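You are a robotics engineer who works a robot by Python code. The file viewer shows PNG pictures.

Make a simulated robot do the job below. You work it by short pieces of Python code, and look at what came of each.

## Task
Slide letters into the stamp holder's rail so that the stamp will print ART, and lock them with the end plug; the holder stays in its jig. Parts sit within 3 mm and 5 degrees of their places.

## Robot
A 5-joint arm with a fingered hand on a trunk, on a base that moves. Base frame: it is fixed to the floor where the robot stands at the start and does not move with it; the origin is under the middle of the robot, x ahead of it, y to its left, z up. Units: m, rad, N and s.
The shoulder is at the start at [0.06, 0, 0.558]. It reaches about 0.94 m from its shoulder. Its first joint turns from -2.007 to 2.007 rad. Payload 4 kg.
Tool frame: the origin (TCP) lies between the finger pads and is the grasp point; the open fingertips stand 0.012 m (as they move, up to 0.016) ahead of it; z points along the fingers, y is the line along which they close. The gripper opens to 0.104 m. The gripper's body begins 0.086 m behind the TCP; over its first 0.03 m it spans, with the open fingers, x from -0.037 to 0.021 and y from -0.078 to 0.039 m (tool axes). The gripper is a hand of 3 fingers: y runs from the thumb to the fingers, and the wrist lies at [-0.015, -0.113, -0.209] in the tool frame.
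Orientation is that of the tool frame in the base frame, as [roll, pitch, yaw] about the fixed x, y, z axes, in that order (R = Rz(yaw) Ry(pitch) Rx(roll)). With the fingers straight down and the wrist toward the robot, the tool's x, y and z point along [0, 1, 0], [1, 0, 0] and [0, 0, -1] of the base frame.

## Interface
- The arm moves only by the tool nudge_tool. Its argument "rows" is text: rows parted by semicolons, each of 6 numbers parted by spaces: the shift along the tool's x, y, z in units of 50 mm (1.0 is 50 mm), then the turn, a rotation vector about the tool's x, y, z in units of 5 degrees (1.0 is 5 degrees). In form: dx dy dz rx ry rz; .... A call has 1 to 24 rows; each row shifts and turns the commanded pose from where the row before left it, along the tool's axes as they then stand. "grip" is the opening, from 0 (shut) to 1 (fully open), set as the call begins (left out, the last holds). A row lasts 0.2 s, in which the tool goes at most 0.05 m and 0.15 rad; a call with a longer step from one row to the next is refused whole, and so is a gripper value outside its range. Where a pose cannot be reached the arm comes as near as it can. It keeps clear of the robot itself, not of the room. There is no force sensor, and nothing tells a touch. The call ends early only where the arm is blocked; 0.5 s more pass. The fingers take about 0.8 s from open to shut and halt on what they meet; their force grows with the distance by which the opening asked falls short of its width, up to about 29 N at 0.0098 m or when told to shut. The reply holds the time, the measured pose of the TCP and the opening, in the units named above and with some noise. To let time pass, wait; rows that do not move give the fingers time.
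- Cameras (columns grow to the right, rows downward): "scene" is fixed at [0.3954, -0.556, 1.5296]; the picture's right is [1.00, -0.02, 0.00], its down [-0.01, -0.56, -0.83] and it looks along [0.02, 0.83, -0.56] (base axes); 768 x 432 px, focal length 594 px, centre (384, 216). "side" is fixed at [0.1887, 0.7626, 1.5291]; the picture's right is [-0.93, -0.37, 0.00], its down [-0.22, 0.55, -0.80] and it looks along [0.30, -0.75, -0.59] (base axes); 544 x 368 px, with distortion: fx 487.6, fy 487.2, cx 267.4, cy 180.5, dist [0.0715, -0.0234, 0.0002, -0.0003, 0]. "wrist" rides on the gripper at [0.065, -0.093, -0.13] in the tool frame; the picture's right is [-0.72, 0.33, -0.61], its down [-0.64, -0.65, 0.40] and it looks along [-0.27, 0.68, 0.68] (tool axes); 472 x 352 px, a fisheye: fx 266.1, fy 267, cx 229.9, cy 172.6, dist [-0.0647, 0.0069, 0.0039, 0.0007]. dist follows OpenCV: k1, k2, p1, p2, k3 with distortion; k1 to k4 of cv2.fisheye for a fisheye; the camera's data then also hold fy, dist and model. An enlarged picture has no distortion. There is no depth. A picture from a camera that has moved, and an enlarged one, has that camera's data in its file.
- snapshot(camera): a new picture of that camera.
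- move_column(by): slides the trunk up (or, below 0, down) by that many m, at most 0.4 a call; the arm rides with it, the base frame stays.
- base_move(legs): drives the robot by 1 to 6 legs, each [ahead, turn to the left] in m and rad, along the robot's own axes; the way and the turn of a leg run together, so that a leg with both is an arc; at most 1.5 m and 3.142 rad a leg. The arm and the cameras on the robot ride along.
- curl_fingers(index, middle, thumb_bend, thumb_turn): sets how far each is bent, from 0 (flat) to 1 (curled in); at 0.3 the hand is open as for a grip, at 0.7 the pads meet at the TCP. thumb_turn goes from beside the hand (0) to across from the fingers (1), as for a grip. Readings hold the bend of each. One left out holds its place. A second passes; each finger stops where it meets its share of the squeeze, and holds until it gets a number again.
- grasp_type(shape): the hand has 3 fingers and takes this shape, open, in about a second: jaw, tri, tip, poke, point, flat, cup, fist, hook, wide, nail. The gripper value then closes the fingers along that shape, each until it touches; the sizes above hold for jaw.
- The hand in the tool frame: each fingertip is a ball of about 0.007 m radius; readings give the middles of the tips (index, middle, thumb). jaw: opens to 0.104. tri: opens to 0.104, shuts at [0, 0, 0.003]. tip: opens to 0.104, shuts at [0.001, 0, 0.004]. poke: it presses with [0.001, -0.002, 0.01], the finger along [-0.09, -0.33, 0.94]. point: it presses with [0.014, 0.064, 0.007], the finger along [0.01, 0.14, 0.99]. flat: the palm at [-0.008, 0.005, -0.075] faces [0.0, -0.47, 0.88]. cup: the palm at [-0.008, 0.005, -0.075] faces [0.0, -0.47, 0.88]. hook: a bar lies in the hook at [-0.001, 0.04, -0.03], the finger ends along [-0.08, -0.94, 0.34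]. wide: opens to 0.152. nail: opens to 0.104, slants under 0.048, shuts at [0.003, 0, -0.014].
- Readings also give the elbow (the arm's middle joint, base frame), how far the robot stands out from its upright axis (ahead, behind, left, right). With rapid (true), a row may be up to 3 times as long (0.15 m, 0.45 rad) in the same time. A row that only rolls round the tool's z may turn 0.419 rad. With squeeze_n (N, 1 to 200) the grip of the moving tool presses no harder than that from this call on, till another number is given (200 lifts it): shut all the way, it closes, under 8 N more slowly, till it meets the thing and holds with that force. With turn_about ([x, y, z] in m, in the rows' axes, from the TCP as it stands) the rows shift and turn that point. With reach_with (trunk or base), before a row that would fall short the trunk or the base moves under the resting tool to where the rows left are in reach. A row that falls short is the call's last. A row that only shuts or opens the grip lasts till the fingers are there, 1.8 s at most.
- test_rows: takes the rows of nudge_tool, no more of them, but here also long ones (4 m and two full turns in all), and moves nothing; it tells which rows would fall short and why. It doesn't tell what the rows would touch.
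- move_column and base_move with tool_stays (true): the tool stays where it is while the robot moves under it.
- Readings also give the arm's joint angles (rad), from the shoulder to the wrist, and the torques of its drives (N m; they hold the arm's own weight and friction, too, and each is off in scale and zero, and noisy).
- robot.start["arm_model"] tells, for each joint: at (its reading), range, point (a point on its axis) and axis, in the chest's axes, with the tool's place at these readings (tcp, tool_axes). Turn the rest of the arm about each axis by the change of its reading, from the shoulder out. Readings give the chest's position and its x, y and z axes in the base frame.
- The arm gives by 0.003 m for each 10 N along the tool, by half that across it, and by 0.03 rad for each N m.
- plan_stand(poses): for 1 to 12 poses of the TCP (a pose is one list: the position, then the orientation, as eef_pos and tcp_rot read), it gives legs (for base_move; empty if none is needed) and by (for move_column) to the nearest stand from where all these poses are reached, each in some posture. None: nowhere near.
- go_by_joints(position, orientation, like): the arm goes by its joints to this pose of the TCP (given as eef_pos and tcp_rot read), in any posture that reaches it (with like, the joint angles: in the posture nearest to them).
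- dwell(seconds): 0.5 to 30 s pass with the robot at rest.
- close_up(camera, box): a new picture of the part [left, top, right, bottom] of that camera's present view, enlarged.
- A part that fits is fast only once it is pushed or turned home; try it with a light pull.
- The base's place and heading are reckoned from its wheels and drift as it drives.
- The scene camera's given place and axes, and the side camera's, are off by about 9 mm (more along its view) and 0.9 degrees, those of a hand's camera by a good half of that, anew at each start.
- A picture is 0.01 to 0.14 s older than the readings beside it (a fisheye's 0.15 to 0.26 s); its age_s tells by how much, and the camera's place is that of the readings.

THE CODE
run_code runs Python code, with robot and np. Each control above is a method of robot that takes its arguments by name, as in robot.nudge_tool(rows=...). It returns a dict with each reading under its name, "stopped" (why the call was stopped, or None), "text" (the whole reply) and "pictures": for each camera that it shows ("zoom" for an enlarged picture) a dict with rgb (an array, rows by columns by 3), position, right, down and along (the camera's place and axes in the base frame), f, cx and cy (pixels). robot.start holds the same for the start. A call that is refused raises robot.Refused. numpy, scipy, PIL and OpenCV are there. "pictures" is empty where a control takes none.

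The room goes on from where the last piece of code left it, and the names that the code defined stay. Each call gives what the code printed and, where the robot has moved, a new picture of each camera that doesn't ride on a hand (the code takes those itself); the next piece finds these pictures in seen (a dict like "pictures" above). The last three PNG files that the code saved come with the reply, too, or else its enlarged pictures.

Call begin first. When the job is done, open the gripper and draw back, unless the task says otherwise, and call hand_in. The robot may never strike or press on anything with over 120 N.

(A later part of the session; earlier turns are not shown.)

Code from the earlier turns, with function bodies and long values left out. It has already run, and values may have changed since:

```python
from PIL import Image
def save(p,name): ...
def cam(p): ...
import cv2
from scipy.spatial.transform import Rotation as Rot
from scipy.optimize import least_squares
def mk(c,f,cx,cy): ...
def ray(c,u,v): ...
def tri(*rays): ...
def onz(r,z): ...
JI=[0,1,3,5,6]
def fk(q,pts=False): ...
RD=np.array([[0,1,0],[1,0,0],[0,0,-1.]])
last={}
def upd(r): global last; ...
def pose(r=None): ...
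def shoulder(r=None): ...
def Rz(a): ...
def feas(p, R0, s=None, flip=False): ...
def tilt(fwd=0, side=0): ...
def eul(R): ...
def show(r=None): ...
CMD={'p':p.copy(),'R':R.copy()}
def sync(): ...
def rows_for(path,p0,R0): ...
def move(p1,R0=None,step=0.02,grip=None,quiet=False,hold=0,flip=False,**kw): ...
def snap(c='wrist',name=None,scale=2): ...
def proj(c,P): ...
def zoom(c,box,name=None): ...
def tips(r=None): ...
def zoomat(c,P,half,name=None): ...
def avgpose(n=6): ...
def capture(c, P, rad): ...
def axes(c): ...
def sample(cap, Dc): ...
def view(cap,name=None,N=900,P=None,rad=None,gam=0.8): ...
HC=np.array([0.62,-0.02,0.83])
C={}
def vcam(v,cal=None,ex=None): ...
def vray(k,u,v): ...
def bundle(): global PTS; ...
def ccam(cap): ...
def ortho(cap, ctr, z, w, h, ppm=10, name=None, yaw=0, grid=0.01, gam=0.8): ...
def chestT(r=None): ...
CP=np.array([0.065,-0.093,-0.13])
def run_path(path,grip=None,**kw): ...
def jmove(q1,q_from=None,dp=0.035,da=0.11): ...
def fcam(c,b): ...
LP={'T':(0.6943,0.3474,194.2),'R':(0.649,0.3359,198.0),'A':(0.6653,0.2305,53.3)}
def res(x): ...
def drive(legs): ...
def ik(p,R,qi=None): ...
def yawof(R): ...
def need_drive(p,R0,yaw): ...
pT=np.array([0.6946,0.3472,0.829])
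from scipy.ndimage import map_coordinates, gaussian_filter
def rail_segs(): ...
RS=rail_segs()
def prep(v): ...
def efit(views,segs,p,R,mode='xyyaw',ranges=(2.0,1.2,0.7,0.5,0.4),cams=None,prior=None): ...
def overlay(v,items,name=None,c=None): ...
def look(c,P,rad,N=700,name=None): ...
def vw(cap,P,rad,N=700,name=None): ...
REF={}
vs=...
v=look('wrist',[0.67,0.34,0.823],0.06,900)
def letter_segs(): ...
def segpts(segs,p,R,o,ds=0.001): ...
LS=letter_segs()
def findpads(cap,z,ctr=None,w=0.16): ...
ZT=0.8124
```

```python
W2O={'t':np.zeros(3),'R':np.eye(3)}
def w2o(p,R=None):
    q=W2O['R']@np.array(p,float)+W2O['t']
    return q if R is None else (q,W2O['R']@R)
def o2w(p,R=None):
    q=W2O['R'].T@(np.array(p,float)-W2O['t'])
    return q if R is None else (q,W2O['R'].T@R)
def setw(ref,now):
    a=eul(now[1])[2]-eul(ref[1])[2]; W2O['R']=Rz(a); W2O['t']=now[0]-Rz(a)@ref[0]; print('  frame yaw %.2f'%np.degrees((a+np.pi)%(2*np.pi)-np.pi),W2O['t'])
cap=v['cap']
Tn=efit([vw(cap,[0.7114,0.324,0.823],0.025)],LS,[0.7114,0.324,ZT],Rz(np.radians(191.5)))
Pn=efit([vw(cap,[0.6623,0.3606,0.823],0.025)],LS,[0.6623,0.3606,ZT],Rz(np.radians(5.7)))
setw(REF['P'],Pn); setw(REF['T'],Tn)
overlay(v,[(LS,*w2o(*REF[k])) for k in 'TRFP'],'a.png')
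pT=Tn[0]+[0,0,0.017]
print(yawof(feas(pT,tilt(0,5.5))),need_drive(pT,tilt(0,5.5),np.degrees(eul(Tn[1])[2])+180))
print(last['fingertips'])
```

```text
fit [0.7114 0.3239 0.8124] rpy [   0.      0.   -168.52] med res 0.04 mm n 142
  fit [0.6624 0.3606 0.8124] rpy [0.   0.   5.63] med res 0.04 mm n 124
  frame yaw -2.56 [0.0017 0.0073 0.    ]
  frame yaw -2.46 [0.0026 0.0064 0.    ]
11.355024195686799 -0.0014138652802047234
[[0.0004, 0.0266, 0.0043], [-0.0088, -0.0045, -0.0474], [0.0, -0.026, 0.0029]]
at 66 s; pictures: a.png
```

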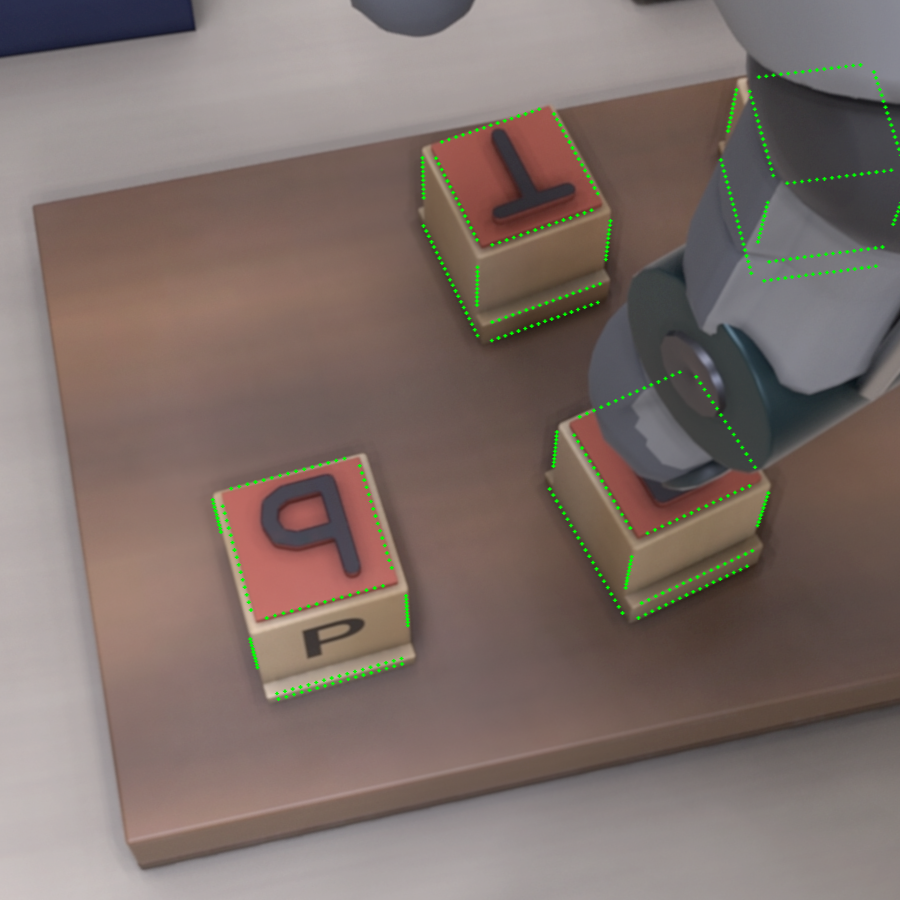

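```python
def settle(n=1):
    ps=[]
    for i in range(n):
        upd(robot.dwell(seconds=0.5)); ps.append(pose()[0])
    return np.mean(ps,0)
def goto(p,R0=None,tol=0.0004,tries=4,step=0.015,flip=False,gain=0.8,**kw):
    p=np.array(p,float); off=CMD['p']-pose()[0]
    if np.linalg.norm(p-pose()[0])>0.03: off=off*0
    move(p+off,R0,step=step,quiet=True,flip=flip,**kw)
    for i in range(tries):
        if last['stopped']: break
        e=settle()-p; print('   e',e*1000)
        if np.abs(e).max()<tol or i==tries-1: break
        move(CMD['p']-gain*e,R0,quiet=True,flip=flip)
    show()
PIN=np.array([0.0002,-0.0005,0.003])
Rg=feas(pT,tilt(0,5.5)); pg=Tn[0]+[0,0,0.014]-Rg@PIN
move(pg+[0,0,0.05],tilt(0,5.5),grip=0.29)
goto(pg+[0,0,0.02],tilt(0,5.5)); print(last['fingertips'])
v=look('wrist',Tn[0]+[0,0,0.02],0.04,800); Tn=efit([v],LS,*Tn); overlay(v,[(LS,*Tn)],'a.png')
look('scene',o2w(Tn[0]+[0,0,0.03]),0.07,800,'b.png');
```

```text
t 67.3 stop None p [0.7108 0.3243 0.8782] yaw 11.21 z [-0.0229  0.0922 -0.9955] w 0.0314 q [1.213, 0.475, 0.0, 1.658, 0.0, 0.361, 0.161] base [0.1222, 0.0426, 1.536] chest [0.1234, 0.045, 0.959]
   err mm [-1.1996  0.7738 -1.167 ] deg [-0.1069  0.2458 -0.0956]
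   e [ 1.0004 -2.1262 -0.167 ]
   e [-0.5996 -0.9262 -0.367 ]
   e [-0.0996  0.0738  0.133 ]
t 70.4 stop None p [0.7119 0.3236 0.8495] yaw 11.32 z [-0.0231  0.0921 -0.9955] w 0.0318 q [1.213, 0.515, 0.0, 1.684, 0.0, 0.293, 0.161] base [0.1222, 0.0426, 1.536] chest [0.1235, 0.0451, 0.959]
[[0.0005, 0.0222, 0.004], [-0.0088, -0.0045, -0.0474], [0.0001, -0.0228, 0.0033]]
  fit [0.7116 0.3228 0.8124] rpy [   0.      0.   -167.98] med res 0.03 mm n 124
at 70 s; pictures: scene, side, a.png, b.png
```

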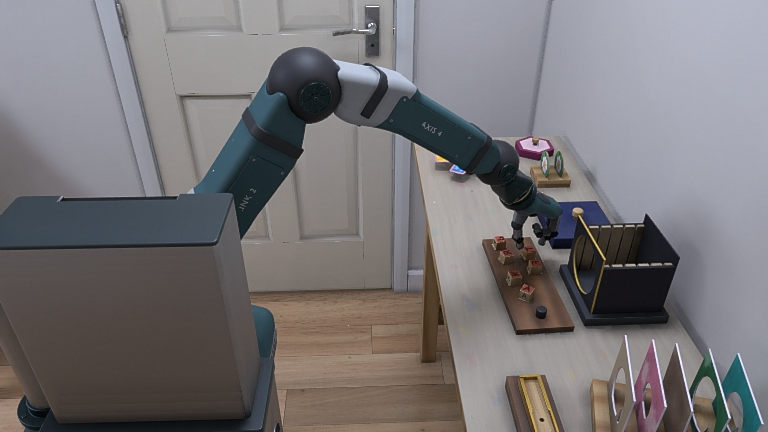

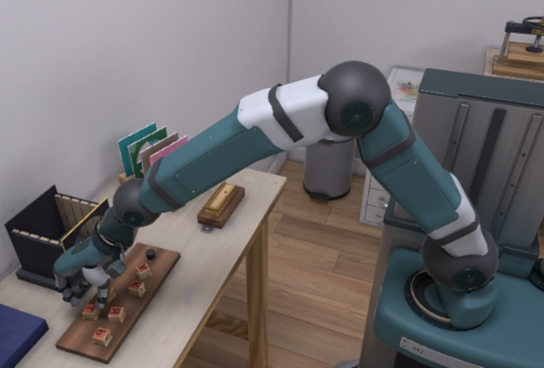

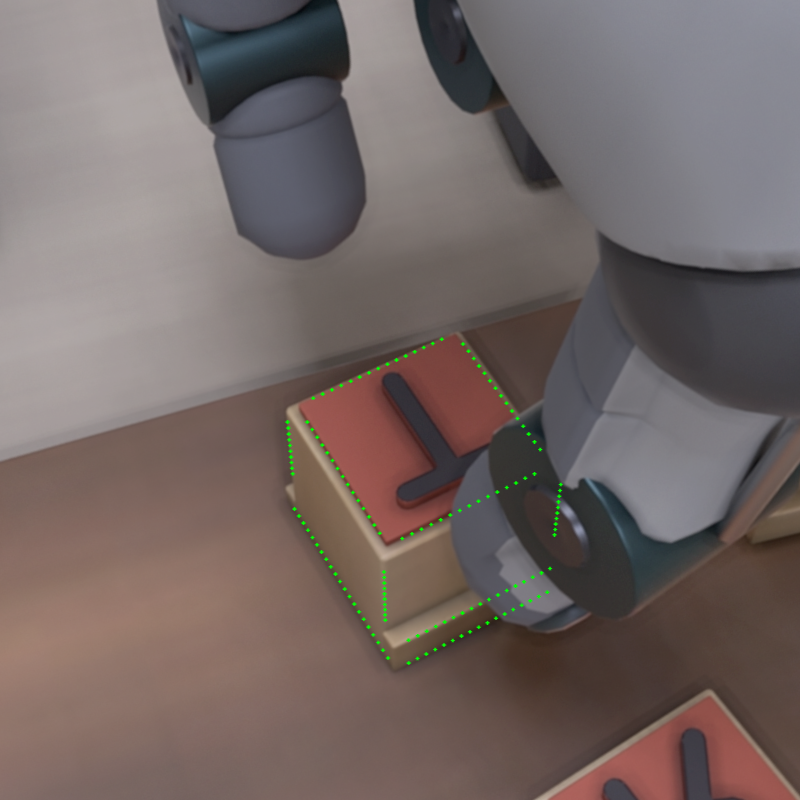

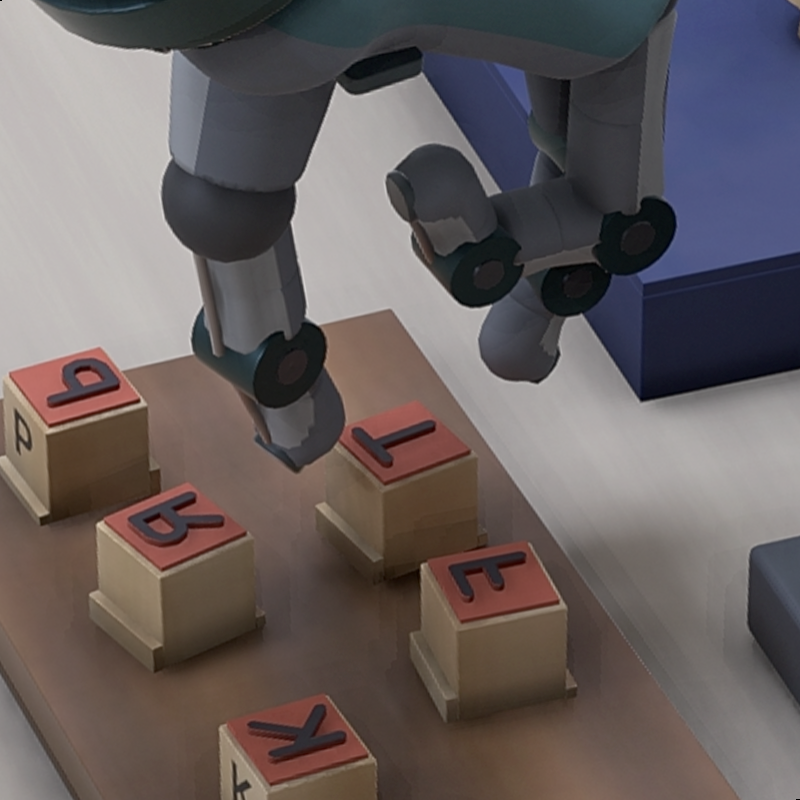

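```python
pg=Tn[0]+[0,0,0.014]-Rg@PIN
goto(pg,tilt(0,5.5),step=0.005,tol=0.0006)
def grip(g,n=None,rows=1):
    a=dict(rows='; '.join(['0 0 0 0 0 0']*rows),grip=g)
    if n: a['squeeze_n']=n
    upd(robot.nudge_tool(**a)); print('grip',last['stopped'],last['gripper_width'],last['fingertips'],last['eef_pos'])
grip(0,10); settle()
print(last['gripper_width'],last['fingertips'])
def totool(p,R,tp=None):
    a,B=tp or pose(); return B.T@(p-a),B.T@R
def fromtool(h,tp=None):
    a,B=tp or pose(); return a+B@h[0],B@h[1]
HOLD=totool(*Tn)
move(CMD['p']+[0,0,0.03],step=0.006); settle(); print(last['gripper_width'],last['fingertips'])
o=fromtool(HOLD); v=look('wrist',o[0]+[0,0,0.012],0.03,800); o=efit([v],LS,*o,'all',prior=np.r_[[0.002]*3,[0.1]*3]); overlay(v,[(LS,*o)],'a.png')
print(HOLD[0],totool(*o)[0])
look('scene',o2w(o[0]+[0,0,0.01]),0.05,700,'b.png');
```

```text
e [0.6189 1.5924 1.333 ]
   e [-1.0811 -0.0076 -1.567 ]
   e [0.4189 0.4924 0.033 ]
t 74.1 stop None p [0.7126 0.3229 0.8294] yaw 11.26 z [-0.0222  0.0933 -0.9954] w 0.0318 q [1.216, 0.546, 0.0, 1.7, 0.0, 0.248, 0.159] base [0.1222, 0.0426, 1.536] chest [0.1235, 0.0451, 0.959]
grip None 0.0162 [[0.001, 0.0125, 0.0045], [-0.0091, -0.0037, -0.052], [0.0006, -0.0166, 0.0031]] [0.7126, 0.3229, 0.8293]
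0.0147 [[0.001, 0.0125, 0.0045], [-0.0091, -0.0033, -0.0552], [0.0006, -0.0166, 0.0031]]
t 77.5 stop None p [0.7134 0.3217 0.8587] yaw 11.26 z [-0.021   0.0925 -0.9955] w 0.0152 q [1.216, 0.501, 0.0, 1.676, 0.0, 0.316, 0.157] base [0.1222, 0.0426, 1.536] chest [0.1234, 0.045, 0.959]
   err mm [-0.1295 -1.0341 -2.3155] deg [-0.0846  0.134   0.0639]
0.0152 [[0.001, 0.0125, 0.0045], [-0.0071, -0.0018, -0.0589], [0.0006, -0.0166, 0.0031]]
  fit [0.7102 0.323  0.8428] rpy [  -0.36    0.14 -166.73] med res 0.02 mm n 122
[-0.0015 -0.0009  0.0169] [ 0.0004 -0.0029  0.0157]
at 78 s; pictures: scene, side, a.png, b.png
```

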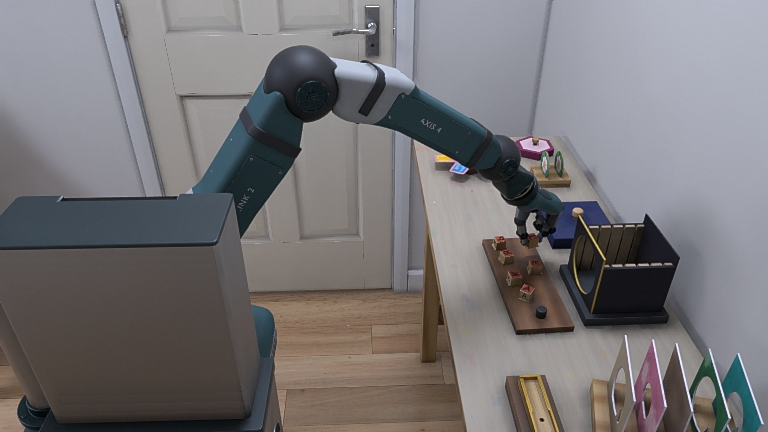

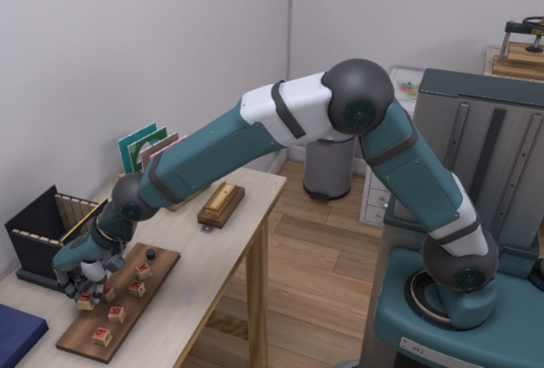

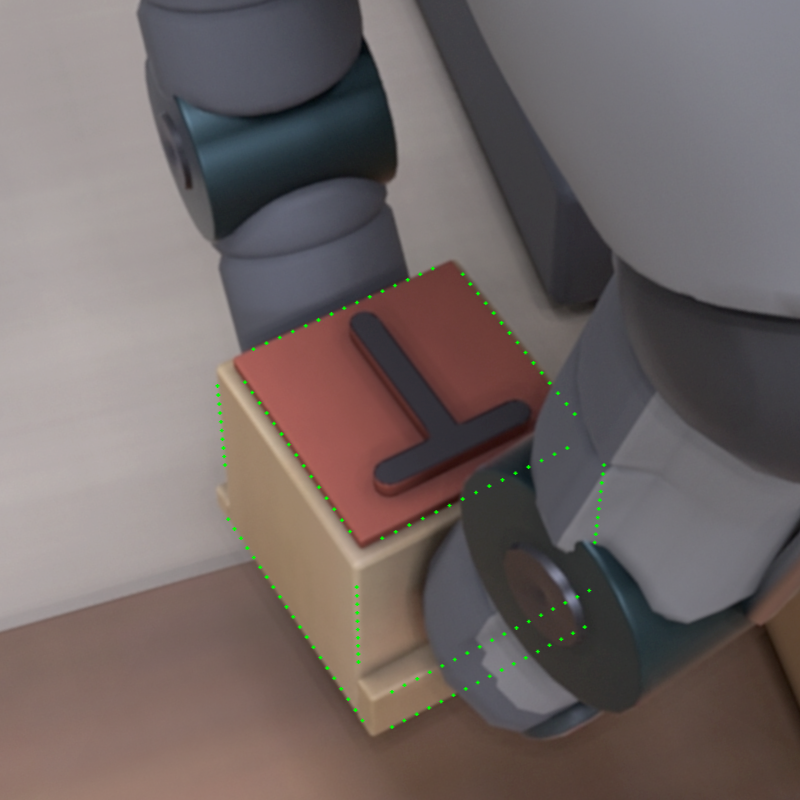

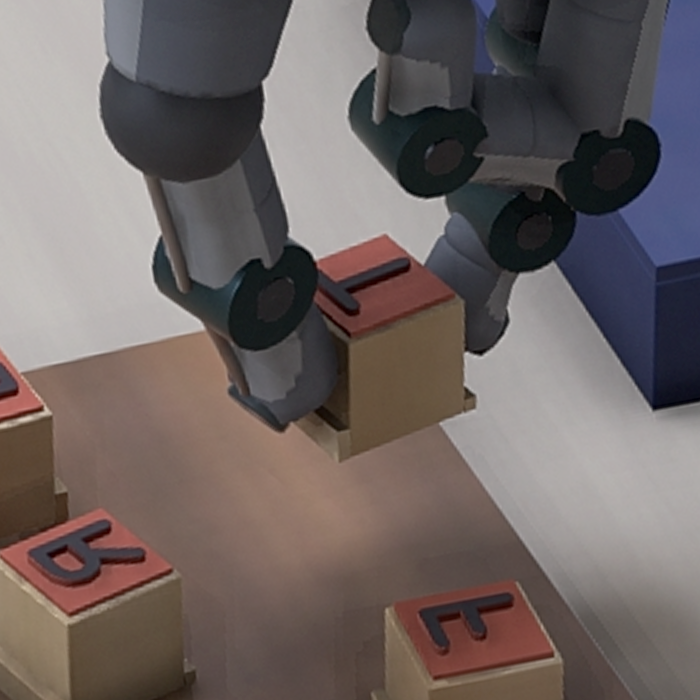

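```python
HOLD=totool(*o)
move(CMD['p']+[-0.02,0,0.06],step=0.012)
move(w2o([0.58,0.25,0.98]),step=0.025)
def railp(Y,X=0,Z=0,ref=None):
    p,R=ref or w2o(*REF['rail']); return p+R@np.array([X,Y,Z])
def railyaw(): return np.degrees(eul(w2o(*REF['rail'])[1])[2])
d=need_drive(railp(-0.074),RD,railyaw()); print('drive',d, o2w(shoulder()))
drive([[d,0]])
PARK=np.array([0.58,0.10,0.80])
ph=w2o(PARK+[0,0,0.18]); move(ph,tilt(0,5.5),step=0.025)
Rf=feas(ph,tilt(0,5.5),flip=True); qf,e=ik(ph,Rf,[1.5,0.5,0,1.3,0,1.9,-3]); print(qf,e)
for z in (0.14,0.1,0.02):
    pp=w2o(PARK+[0,0,z]); print(z,ik(pp,feas(pp,tilt(0,5.5),flip=True),qf))
```

```text
t 79.6 stop None p [0.6915 0.3224 0.919 ] yaw 11.77 z [-0.0213  0.0945 -0.9953] w 0.0152 q [1.206, 0.375, 0.0, 1.686, 0.0, 0.429, 0.159] base [0.1222, 0.0426, 1.536] chest [0.1235, 0.0451, 0.959]
   err mm [-2.0295 -0.3341 -2.0155] deg [ 0.0379  0.1007 -0.022 ]
t 81.3 stop None p [0.5909 0.2312 0.9777] yaw 5.38 z [-0.0065  0.0967 -0.9953] w 0.0155 q [1.318, -0.033, 0.0, 2.035, 0.0, 0.487, 0.161] base [0.1222, 0.0426, 1.536] chest [0.1238, 0.0452, 0.959]
   err mm [-1.9342 -0.0621 -2.3   ] deg [ 0.0714 -0.1417 -0.0542]
drive -0.18047647624880964 [0.1188 0.1039 0.959 ]
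t 83.0 stop None p [0.5877 0.055  0.9791] yaw 5.39 z [-0.0076  0.0976 -0.9952] w 0.0155 q [1.318, -0.031, 0.0, 2.032, 0.0, 0.489, 0.161] base [0.1166, -0.1294, 1.539] chest [0.1192, -0.132, 0.9589]
t 83.8 stop None p [0.5863 0.0815 0.9797] yaw 8.77 z [-0.0129  0.094  -0.9955] w 0.0155 q [1.264, -0.014, 0.0, 2.007, 0.0, 0.494, 0.157] base [0.1166, -0.1292, 1.539] chest [0.1192, -0.1316, 0.9589]
   err mm [-0.085   0.0992 -0.3   ] deg [-0.0425 -0.0984  0.164 ]
[ 1.1802  0.7119  0.      0.9771  0.      2.1045 -2.9827] 9.403027592588556e-06
0.14 (array([ 1.1802,  0.7226,  0.    ,  1.0715,  0.    ,  1.9995, -2.9827]), np.float64(1.041397844145693e-05))
0.1 (array([ 1.1802,  0.7475,  0.    ,  1.1423,  0.    ,  1.9038, -2.9827]), np.float64(1.1424920001809143e-05))
0.02 (array([ 1.1803,  0.8311,  0.    ,  1.2282,  0.    ,  1.7343, -2.9828]), np.float64(1.3446774799334664e-05))
at 84 s; pictures: scene, side
```

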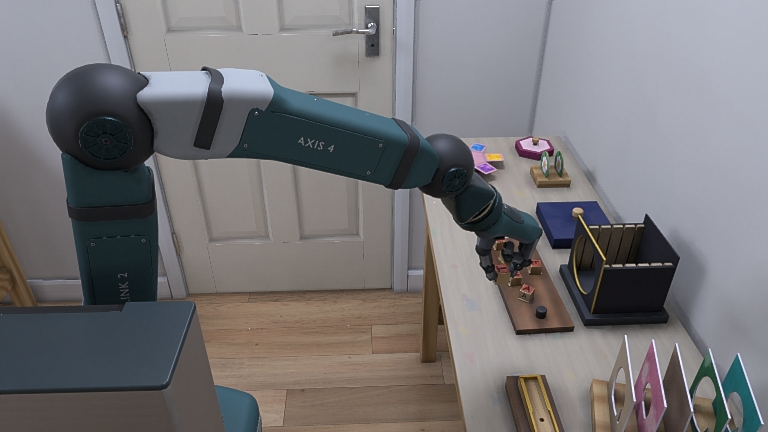

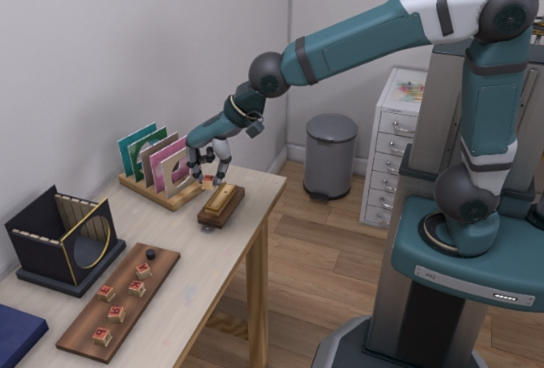

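```python
def flip_to(ph,side):
    Rf=feas(ph,tilt(0,side),flip=True); qf,e=ik(ph,Rf,[1.3,0.7,0,1.1,0,1.9,-3*np.sign(side)])
    qa=np.array(last['joint angles']); Tc=chestT()
    Ts=[Tc@fk(qa+(qf-qa)*t) for t in np.linspace(0,1,11)]
    P=np.array([o2w(T[:3,3]) for T in Ts]); Pc=np.array([o2w(T[:3,3]+T[:3,:3]@CP) for T in Ts])
    print(qf,'tcp',P.min(0),P.max(0),'cam',Pc.min(0),Pc.max(0))
    assert P[:,2].min()>0.89 and abs(qf[5])<2.0 and abs(qf[6])<3.0
    return jmove(qf,da=0.09)
ph=w2o(PARK+[0,0,0.13]); flip_to(ph,5.5)
move(ph,tilt(0,5.5),flip=True); settle()
o=fromtool(HOLD); v=look('wrist',o[0]+[0,0,0.012],0.03,700); o=efit([v],LS,*o,'all',prior=np.r_[[0.002]*3,[0.1]*3]); overlay(v,[(LS,*o)],'a.png')
print(HOLD[0],totool(*o)[0]); snap('wrist','b.png');
```

```text
[ 1.1802  0.7276  0.      1.0912  0.      1.9748 -2.9827] tcp [0.5755 0.0663 0.93  ] [0.5904 0.1    0.9811] cam [0.4752 0.0413 1.0656] [0.6837 0.1331 1.1165]
t 92.4 stop None p [0.586  0.0811 0.9285] yaw -166.49 z [ 0.0211 -0.0904 -0.9957] w 0.0155 q [1.18, 0.726, 0.0, 1.094, 0.0, 1.974, -2.986] base [0.1166, -0.1292, 1.539] chest [0.1204, -0.1319, 0.9579]
t 92.6 stop None p [0.5858 0.0811 0.9286] yaw -166.49 z [ 0.0211 -0.0904 -0.9957] w 0.0155 q [1.18, 0.726, 0.0, 1.094, 0.0, 1.974, -2.985] base [0.1166, -0.1292, 1.539] chest [0.1202, -0.132, 0.9579]
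   err mm [-0.585  -0.3008 -1.4   ] deg [0.1589 0.0728 0.0713]
  fit [0.5888 0.081  0.912 ] rpy [-0.15 -1.32 13.93] med res 0.04 mm n 123
[ 0.0004 -0.0029  0.0157] [-0.0009 -0.0031  0.0166]
at 93 s; pictures: scene, side, a.png, b.png
```

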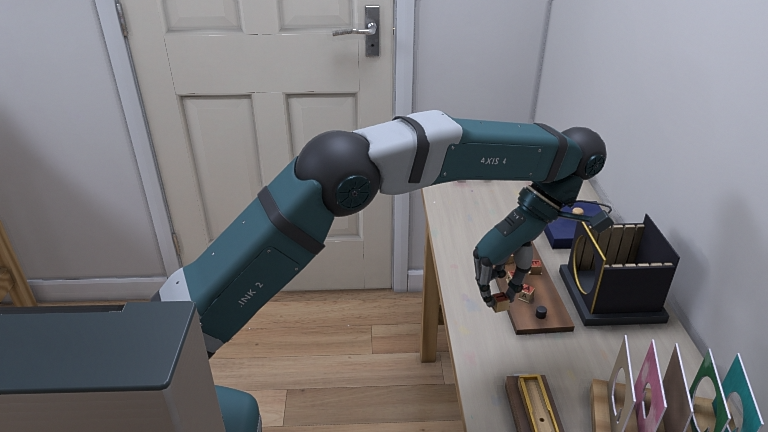

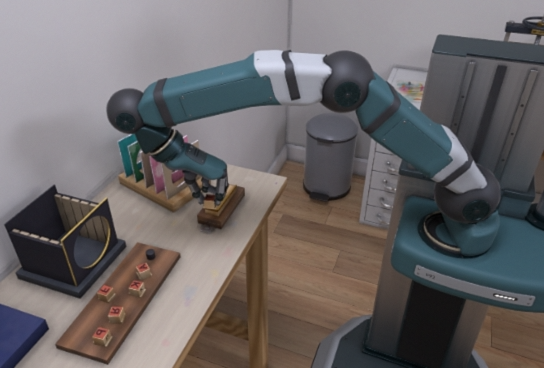

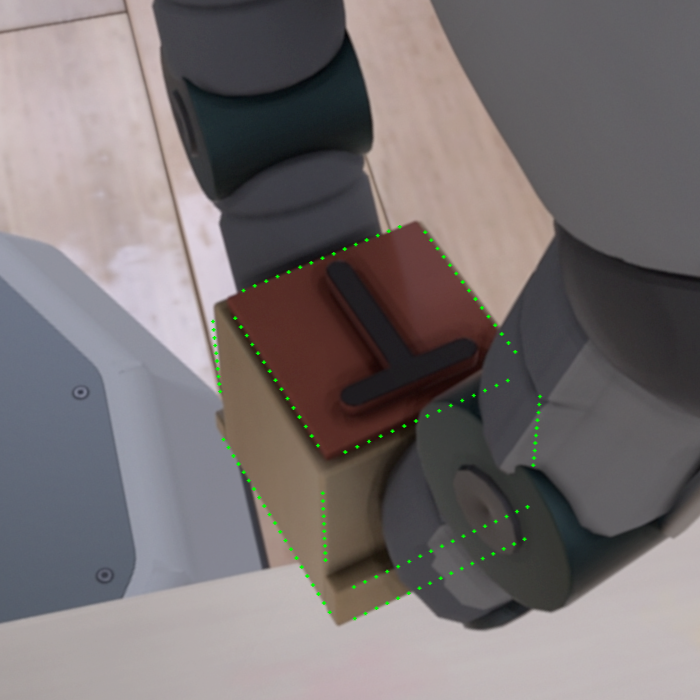

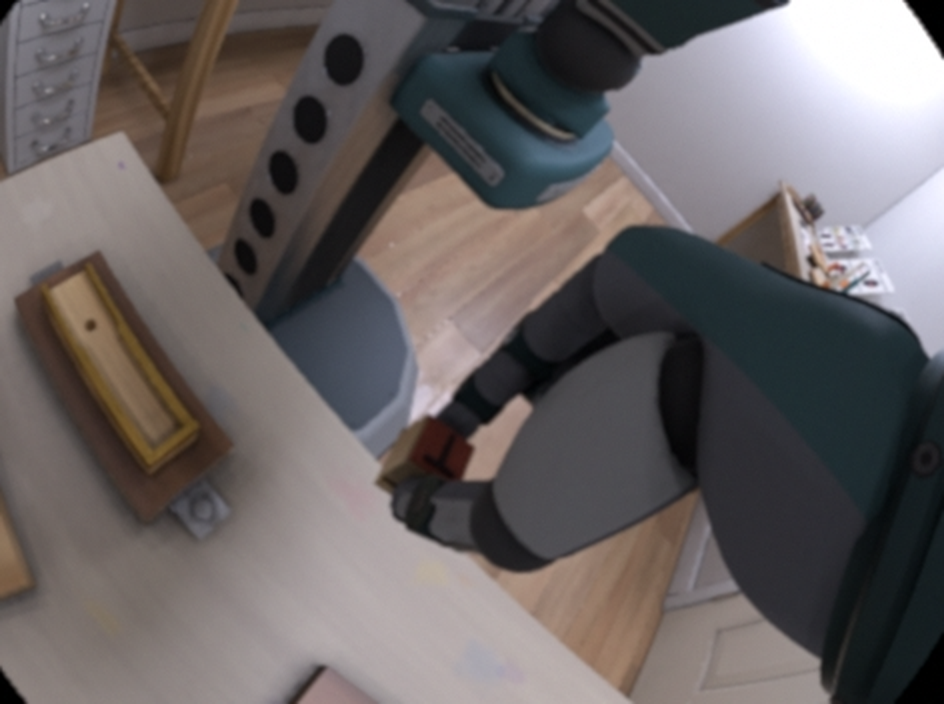

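```python
def find_rail(name=None,N=1000,cap=None,segs=None):
    p,R=w2o(*REF['rail']); ctr=p+R@[0,-0.048,0.003]
    v=look('wrist',ctr,0.07,N) if cap is None else vw(cap,ctr,0.07,N)
    # coarse: search the shift that puts most edge strength under the model
    c=vcam(v); lab=prep(v); G=np.sqrt(sum(cv2.Sobel(lab[...,k],cv2.CV_32F,a,b)**2*w for k,w in((0,.3),(2,3)) for a,b in((1,0),(0,1)))); G=cv2.GaussianBlur(np.minimum(G,60),(0,0),2)
    P,_,_=segpts(segs or RS,p,R,c['position'],0.002); best=(-1,)
    for da in np.radians([-1,0,1]):
        Q=p+P@(Rz(da)@R).T
        for dx in np.arange(-.014,.0141,.0007):
            for dy in np.arange(-.016,.0161,.001):
                uv=np.clip(proj(c,Q+[dx,dy,0]),0,N-1).astype(int); s=G[uv[:,1],uv[:,0]].mean()
                if s>best[0]: best=(s,dx,dy,da)
    print('  coarse',np.round(best,4))
    now=efit([v],segs or RS,p+[best[1],best[2],0],Rz(best[3])@R,'xyyaw',ranges=(1.0,.7,.5,.4))
    setw(REF['rail'],now)
    if name: overlay(v,[(segs or RS,*now)],name)
    return v,now
v,rn=find_rail('a.png')
HOLD=totool(*o)
def tcp_for(objp,R): return np.array(objp)-R@HOLD[0]
pp=w2o(PARK); pg=tcp_for(pp,feas(pp,tilt(0,5.5),flip=True)); print(pg)
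move(pg+[0,0,0.04],tilt(0,5.5),flip=True,step=0.015)
goto(pg+[0,0,0.006],tilt(0,5.5),flip=True,step=0.008,tol=0.0008)
look('scene',PARK+[0.05,0,0.07],0.15,800,'b.png');
look('scene',PARK+[0,0,0.015],0.04,600,'c.png');
```

```text
coarse [28.8599 -0.      0.002   0.    ]
  fit [0.6258 0.0072 0.8335] rpy [ 0.    0.   -0.81] med res 0.07 mm n 447
  frame yaw -2.30 [0.0021 0.0065 0.    ]
[0.5825 0.0832 0.8166]
t 94.5 stop None p [0.5804 0.0831 0.8551] yaw -166.43 z [ 0.0235 -0.095  -0.9952] w 0.0155 q [1.173, 0.773, 0.0, 1.227, 0.0, 1.794, -2.978] base [0.1166, -0.1292, 1.539] chest [0.1203, -0.1319, 0.9579]
   err mm [-2.0868 -0.1045 -1.5496] deg [-0.1037 -0.06   -0.2292]
   e [ 0.6132  0.9955 -1.3496]
   e [ 0.1132 -1.9045  0.2504]
   e [-1.4868 -0.0045 -1.1496]
   e [ 0.3132 -0.1045 -0.1496]
t 99.4 stop None p [0.5828 0.0831 0.8225] yaw -166.09 z [ 0.0219 -0.0902 -0.9957] w 0.0156 q [1.173, 0.815, 0.0, 1.248, 0.0, 1.731, -2.985] base [0.1166, -0.1292, 1.539] chest [0.1202, -0.132, 0.9579]
at 99 s; pictures: scene, side, a.png, b.png, c.png
```

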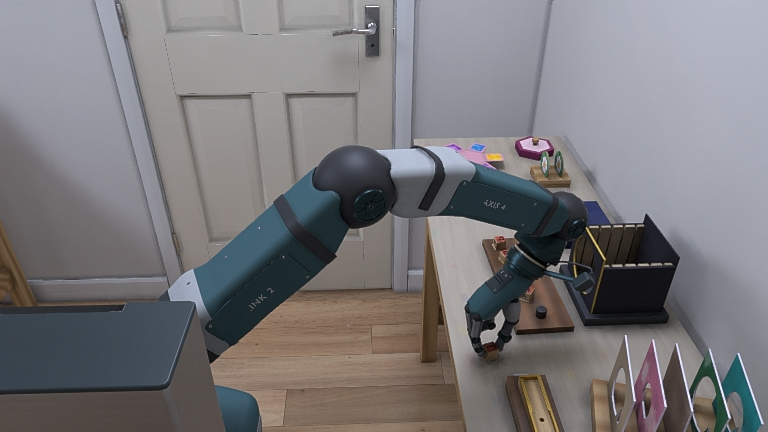

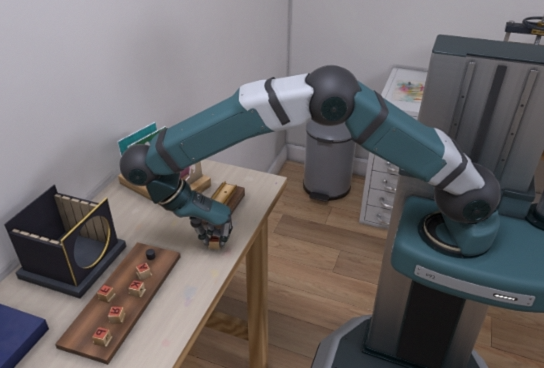

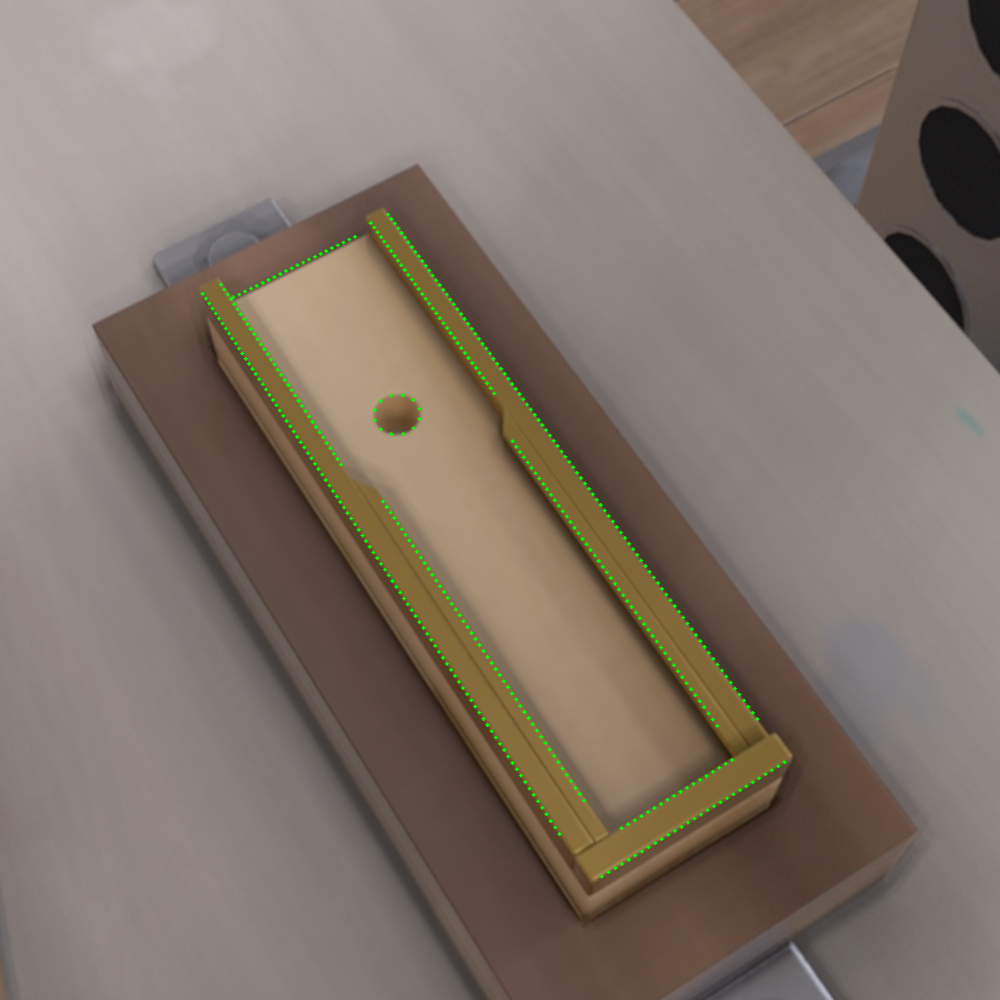

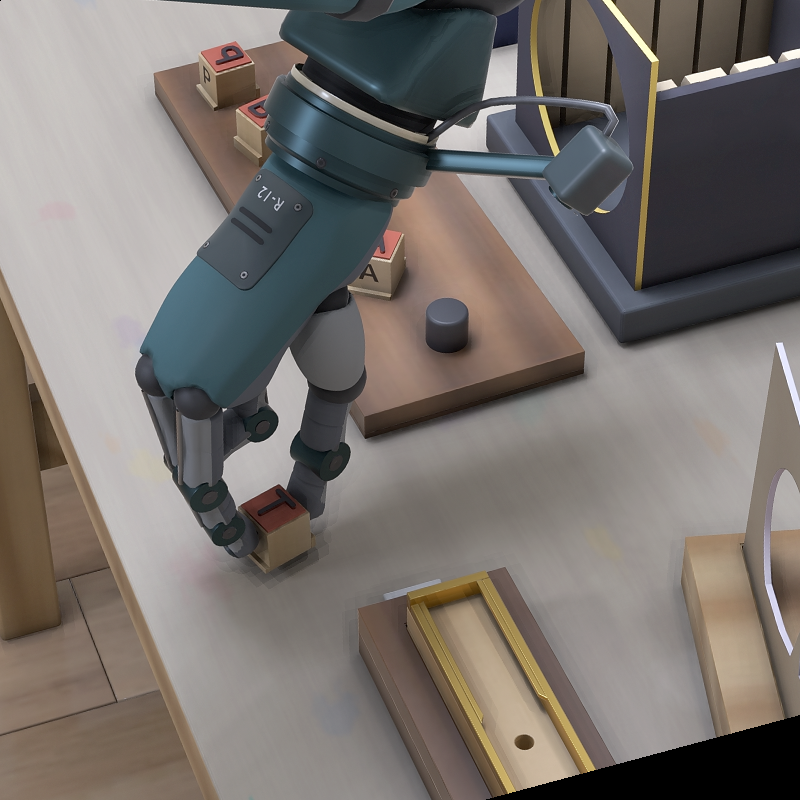

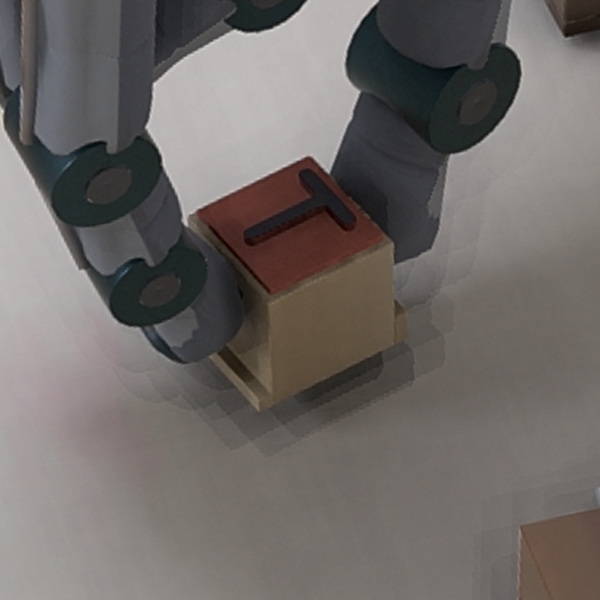

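```python
move(CMD['p']+[0,0,-0.0063],tilt(0,5.5),flip=True,step=0.002); print(settle()-pg)
Tp=fromtool(HOLD); print(Tp[0])
grip(0.36); 
move(CMD['p']+[0,0,0.03],tilt(0,5.5),flip=True,step=0.008)
move(w2o(PARK+[0,0,0.13]),tilt(0,5.5),flip=True,step=0.02)
def unflip(ph):
    q,e=ik(ph,feas(ph,RD),[1.3,0.2,0,1.9,0,0.4,0]); jmove(q,da=0.12); move(ph,RD)
unflip(w2o(PARK+[0,0,0.16]))
move(w2o(PARK+[-0.015,-0.005,0.09]),RD); settle()
v=look('wrist',Tp[0]+[0,0,0.01],0.03); Tn=efit([v],LS,[*Tp[0][:2],0.80],Rz(eul(Tp[1])[2])); overlay(v,[(LS,*Tn)],'a.png')
print(yawof(feas(Tn[0],RD)),need_drive(Tn[0],RD,np.degrees(eul(Tn[1])[2])), need_drive(railp(-0.074),RD,railyaw()))
```

```text
t 100.3 stop None p [0.5824 0.0827 0.8174] yaw -166.09 z [ 0.0219 -0.0902 -0.9957] w 0.0156 q [1.173, 0.822, 0.0, 1.248, 0.0, 1.721, -2.985] base [0.1166, -0.1292, 1.539] chest [0.1203, -0.132, 0.9579]
   err mm [-0.6951 -1.2352 -0.7485] deg [0.1609 0.0637 0.0544]
[-0.0002 -0.0005  0.0009]
[0.5854 0.0828 0.8008]
grip None 0.0378 [[0.0002, 0.0264, 0.0044], [-0.0084, -0.0036, -0.0477], [-0.0011, -0.0269, 0.0026]] [0.5823, 0.0827, 0.8175]
t 103.2 stop None p [0.5826 0.084  0.8475] yaw -166.09 z [ 0.0219 -0.0902 -0.9957] w 0.038 q [1.173, 0.782, 0.0, 1.232, 0.0, 1.778, -2.985] base [0.1166, -0.1292, 1.539] chest [0.1202, -0.132, 0.9579]
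   err mm [-0.4951  0.0648 -0.6485] deg [0.1609 0.0637 0.0544]
t 104.6 stop None p [0.5856 0.0826 0.9309] yaw -166.18 z [ 0.0252 -0.0874 -0.9959] w 0.038 q [1.176, 0.723, 0.0, 1.098, 0.0, 1.972, -2.988] base [0.1166, -0.1292, 1.539] chest [0.1202, -0.1321, 0.9579]
   err mm [-0.0428 -0.6252  0.9   ] deg [ 0.3266 -0.1312  0.1466]
t 111.1 stop None p [0.5852 0.0828 0.9592] yaw 16.46 z [-0.0006  0.004  -1.    ] w 0.038 q [1.248, 0.014, 0.0, 2.032, 0.0, 0.449, 0.005] base [0.1166, -0.1292, 1.539] chest [0.1202, -0.132, 0.9579]
t 111.4 stop None p [0.5848 0.0828 0.9591] yaw 16.63 z [-0.0015 -0.0005 -1.    ] w 0.038 q [1.248, 0.014, 0.0, 2.033, 0.0, 0.449, 0.003] base [0.1166, -0.1292, 1.539] chest [0.1202, -0.132, 0.9579]
   err mm [-0.8428 -0.4252 -0.9   ] deg [-0.0262  0.0874 -0.1181]
t 112.7 stop None p [0.5694 0.08   0.8902] yaw 16.74 z [-0.0021  0.0015 -1.    ] w 0.038 q [1.246, 0.07, 0.0, 2.183, 0.0, 0.241, 0.003] base [0.1166, -0.1292, 1.539] chest [0.1201, -0.1321, 0.9579]
   err mm [-1.0545  1.1697  0.2   ] deg [ 0.0834  0.1204 -0.0237]
  fit [0.5841 0.083  0.8   ] rpy [ 0.    0.   15.33] med res 0.08 mm n 145
16.772712748545246 0.012820840065493609 -0.002760770216264516
at 113 s; pictures: scene, side, a.png
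```

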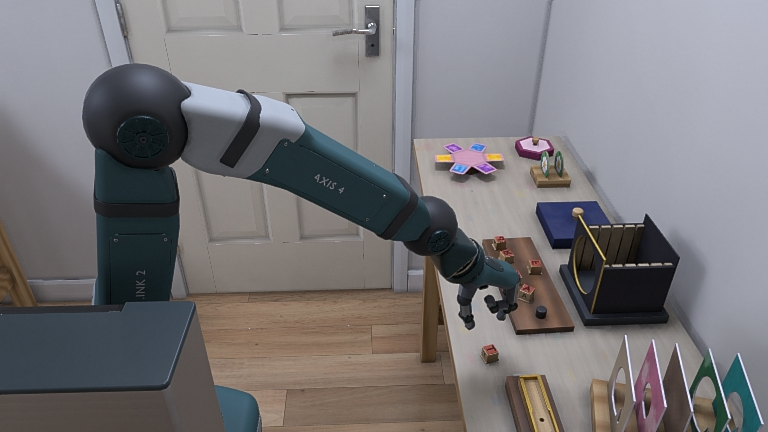

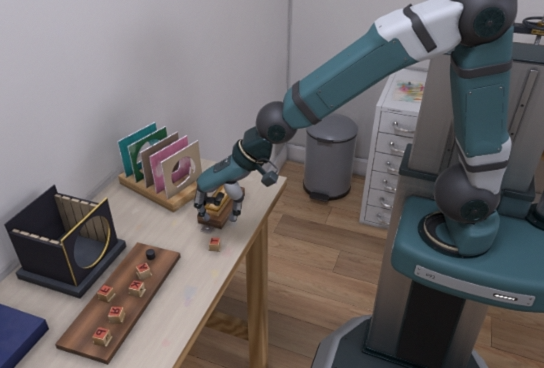

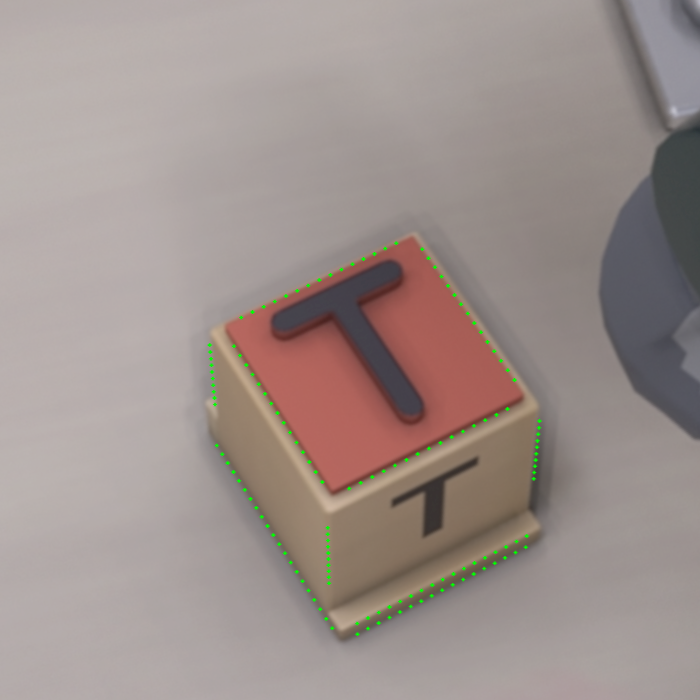

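```python
move(Tn[0]+[0,0,0.055],RD,step=0.01); p0=settle(); c0=CMD['p'].copy()
seq=[[0,0,0]]*2+[[0.4,0,0]]*5+[[-0.4,0,0]]*6+[[0,0.4,0]]*5+[[0,-0.4,0]]*5+[[0,0,-1]]*4
for d in seq:
    move(CMD['p']+np.array(d)/1000,RD,quiet=True); a=pose()[0]; b=settle()
    print(((CMD['p']-c0)*1000).round(1),((a-c0)*1000).round(1),((b-c0)*1000).round(1),last['joint angles'])
```

```text
t 114.3 stop None p [0.5836 0.0838 0.8541] yaw 16.63 z [-0.0015 -0.0005 -1.    ] w 0.038 q [1.246, 0.176, 0.0, 2.175, 0.0, 0.145, 0.003] base [0.1166, -0.1292, 1.539] chest [0.1202, -0.132, 0.9579]
   err mm [-0.5448  0.7839 -0.9   ] deg [-0.0262  0.0874 -0.1453]
[0. 0. 0.] [-0.7  0.7 -0.9] [-0.7  0.7 -0.9] [1.246, 0.175, 0.0, 2.175, 0.0, 0.145, 0.003]
[0. 0. 0.] [-0.7  0.7 -0.9] [-0.7  0.7 -0.9] [1.246, 0.175, 0.0, 2.175, 0.0, 0.145, 0.003]
[0.4 0.  0. ] [-0.7  0.7 -0.9] [-0.7  0.7 -0.9] [1.246, 0.175, 0.0, 2.175, 0.0, 0.145, 0.003]
[0.8 0.  0. ] [-0.7  0.7 -0.9] [-0.7  0.7 -0.9] [1.246, 0.175, 0.0, 2.175, 0.0, 0.145, 0.003]
[1.2 0.  0. ] [ 1.5  1.8 -0.6] [ 1.4  1.7 -0.6] [1.248, 0.178, 0.0, 2.173, 0.0, 0.145, 0.003]
[1.6 0.  0. ] [ 1.4  1.7 -0.5] [ 1.4  1.7 -0.6] [1.248, 0.178, 0.0, 2.173, 0.0, 0.145, 0.003]
[2. 0. 0.] [ 1.4  1.7 -0.6] [ 1.4  1.7 -0.6] [1.248, 0.178, 0.0, 2.173, 0.0, 0.145, 0.003]
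[1.6 0.  0. ] [ 1.4  1.7 -0.6] [ 1.7  0.2 -3.2] [1.248, 0.18, 0.0, 2.173, 0.0, 0.143, 0.002]
[1.2 0.  0. ] [ 1.8  0.3 -2.9] [ 1.8  0.3 -2.9] [1.248, 0.178, 0.0, 2.173, 0.0, 0.143, 0.002]
[0.8 0.  0. ] [-0.2  0.7 -2. ] [-0.1  0.7 -2.1] [1.248, 0.176, 0.0, 2.176, 0.0, 0.143, 0.003]
[0.4 0.  0. ] [-0.1  0.7 -2.1] [-0.1  0.7 -2.1] [1.248, 0.176, 0.0, 2.176, 0.0, 0.143, 0.003]
[0. 0. 0.] [-0.2  0.3 -0.9] [-0.2  0.3 -1. ] [1.248, 0.175, 0.0, 2.175, 0.0, 0.145, 0.003]
[-0.4  0.   0. ] [-1.1  0.8 -0.6] [-1.   0.9 -0.6] [1.246, 0.173, 0.0, 2.178, 0.0, 0.145, 0.003]
[-0.4  0.4  0. ] [-1.   0.9 -0.6] [-1.   0.9 -0.6] [1.248, 0.173, 0.0, 2.178, 0.0, 0.145, 0.003]
[-0.4  0.8  0. ] [-1.   0.8 -0.6] [-1.   0.9 -0.6] [1.246, 0.173, 0.0, 2.178, 0.0, 0.145, 0.003]
[-0.4  1.2  0. ] [-0.5  3.  -2.3] [-0.5  2.9 -2.4] [1.244, 0.175, 0.0, 2.176, 0.0, 0.145, 0.005]
[-0.4  1.6  0. ] [-0.5  2.9 -2.3] [-0.5  2.9 -2.3] [1.244, 0.175, 0.0, 2.176, 0.0, 0.145, 0.005]
[-0.4  2.   0. ] [-1.2  3.2 -1.2] [-1.2  3.2 -1.2] [1.243, 0.175, 0.0, 2.176, 0.0, 0.145, -0.002]
[-0.4  1.6  0. ] [-0.6  1.2 -2.1] [-0.6  1.2 -2.1] [1.244, 0.175, 0.0, 2.176, 0.0, 0.145, -0.002]
[-0.4  1.2  0. ] [-0.6  1.2 -2.1] [-0.6  1.2 -2.1] [1.244, 0.175, 0.0, 2.176, 0.0, 0.145, -0.002]
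[-0.4  0.8  0. ] [-0.5  1.2 -2.1] [-0.6  1.2 -2.1] [1.244, 0.175, 0.0, 2.176, 0.0, 0.145, -0.002]
[-0.4  0.4  0. ] [-0.1  0.9 -0.2] [-0.1  0.9 -0.2] [1.246, 0.173, 0.0, 2.178, 0.0, 0.143, -0.003]
[-0.4  0.   0. ] [-1.  -0.5 -1.6] [-1.  -0.4 -1.6] [1.248, 0.173, 0.0, 2.182, 0.0, 0.143, -0.003]
[-0.4  0.  -1. ] [-1.5  0.4 -3.1] [-1.5  0.4 -3. ] [1.246, 0.175, 0.0, 2.182, 0.0, 0.14, -0.003]
[-0.4  0.  -2. ] [-1.4 -0.  -4.7] [-1.4 -0.  -4.6] [1.246, 0.176, 0.0, 2.183, 0.0, 0.136, -0.003]
[-0.4  0.  -3. ] [-0.9 -0.  -5.2] [-0.9 -0.4 -4.5] [1.248, 0.18, 0.0, 2.182, 0.0, 0.134, -0.003]
[-0.4  0.  -4. ] [-0.9 -0.4 -4.5] [ 0.5 -0.5 -4.9] [1.248, 0.185, 0.0, 2.18, 0.0, 0.133, -0.005]
at 139 s; pictures: scene, side
```

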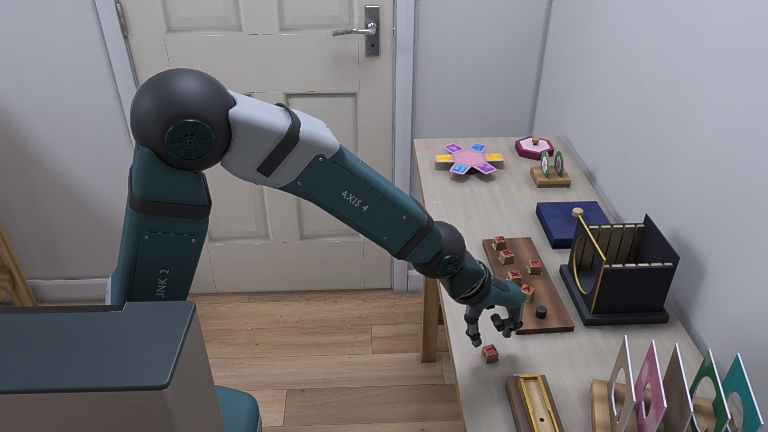

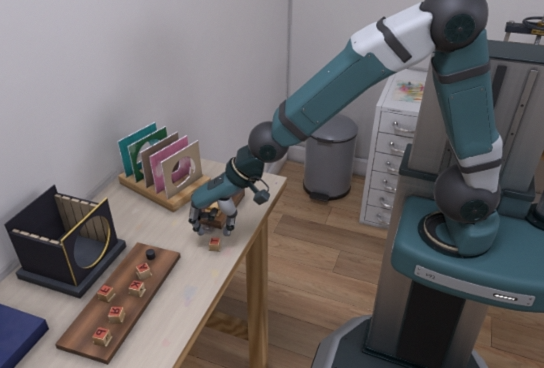

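```python
def col(by,quiet=False):
    z0=last['chest position'][2]; upd(robot.move_column(by=float(by))); CMD['p']=CMD['p']+[0,0,by]
    if last['stopped']: print(last['text'])
p0=settle()
for by in (0.02,-0.005,-0.005,-0.002,-0.002,-0.001,-0.001,-0.0005,-0.0005,-0.003):
    try: col(by)
    except robot.Refused as e: print(e); continue
    a=pose()[0]; b=settle(); print(by*1000,((a-p0)*1000).round(1),((b-p0)*1000).round(1),last['joint angles'],last['chest position'])
move(CMD['p'],RD); print((settle()-p0)*1000)
```

```text
20.0 [ 1.   1.8 19.5] [ 1.   1.9 19.8] [1.246, 0.178, 0.0, 2.178, 0.0, 0.14, -0.003] [0.119, -0.1315, 0.9758]
-5.0 [ 0.5  0.7 14.4] [ 0.4  0.6 14.7] [1.246, 0.187, 0.0, 2.183, 0.0, 0.126, -0.003] [0.119, -0.1315, 0.9758]
-5.0 [ 0.4  0.6 10. ] [0.5 0.6 9.5] [1.246, 0.183, 0.0, 2.18, 0.0, 0.133, -0.003] [0.1202, -0.1312, 0.9684]
-2.0 [0.4 0.4 6.8] [0.2 0.4 6.9] [1.246, 0.187, 0.0, 2.182, 0.0, 0.126, -0.003] [0.1202, -0.1312, 0.9684]
-2.0 [0.2 0.4 3.8] [0.2 0.4 3.5] [1.246, 0.185, 0.0, 2.182, 0.0, 0.129, -0.003] [0.1205, -0.1319, 0.9655]
-1.0 [0.7 0.6 4.3] [0.6 0.5 4.4] [1.246, 0.187, 0.0, 2.182, 0.0, 0.127, -0.003] [0.1205, -0.1319, 0.9655]
-1.0 [0.3 0.4 2.8] [0.2 0.3 2.8] [1.246, 0.188, 0.0, 2.183, 0.0, 0.124, -0.003] [0.1205, -0.1319, 0.9655]
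-0.5 [0.  0.3 3.1] [0.2 0.3 2.8] [1.246, 0.183, 0.0, 2.18, 0.0, 0.131, -0.003] [0.1194, -0.1311, 0.9626]
-0.5 [0.4 0.5 3. ] [0.3 0.5 3.1] [1.246, 0.185, 0.0, 2.182, 0.0, 0.129, -0.003] [0.1194, -0.1311, 0.9626]
-3.0 [ 0.4  1.2 -1.1] [ 0.4  1.2 -1.5] [1.246, 0.183, 0.0, 2.18, 0.0, 0.133, -0.003] [0.1191, -0.1309, 0.9585]
t 151.5 stop None p [0.5832 0.0837 0.8492] yaw 17.03 z [ 0.0017 -0.0037 -1.    ] w 0.038 q [1.248, 0.182, 0.0, 2.182, 0.0, 0.133, -0.005] base [0.1166, -0.1292, 1.539] chest [0.119, -0.1309, 0.9585]
   err mm [-0.5448  0.6839 -1.8   ] deg [-0.2095 -0.0988  0.4034]
[-0.1  0.6 -1.6]
at 152 s; pictures: scene, side
```

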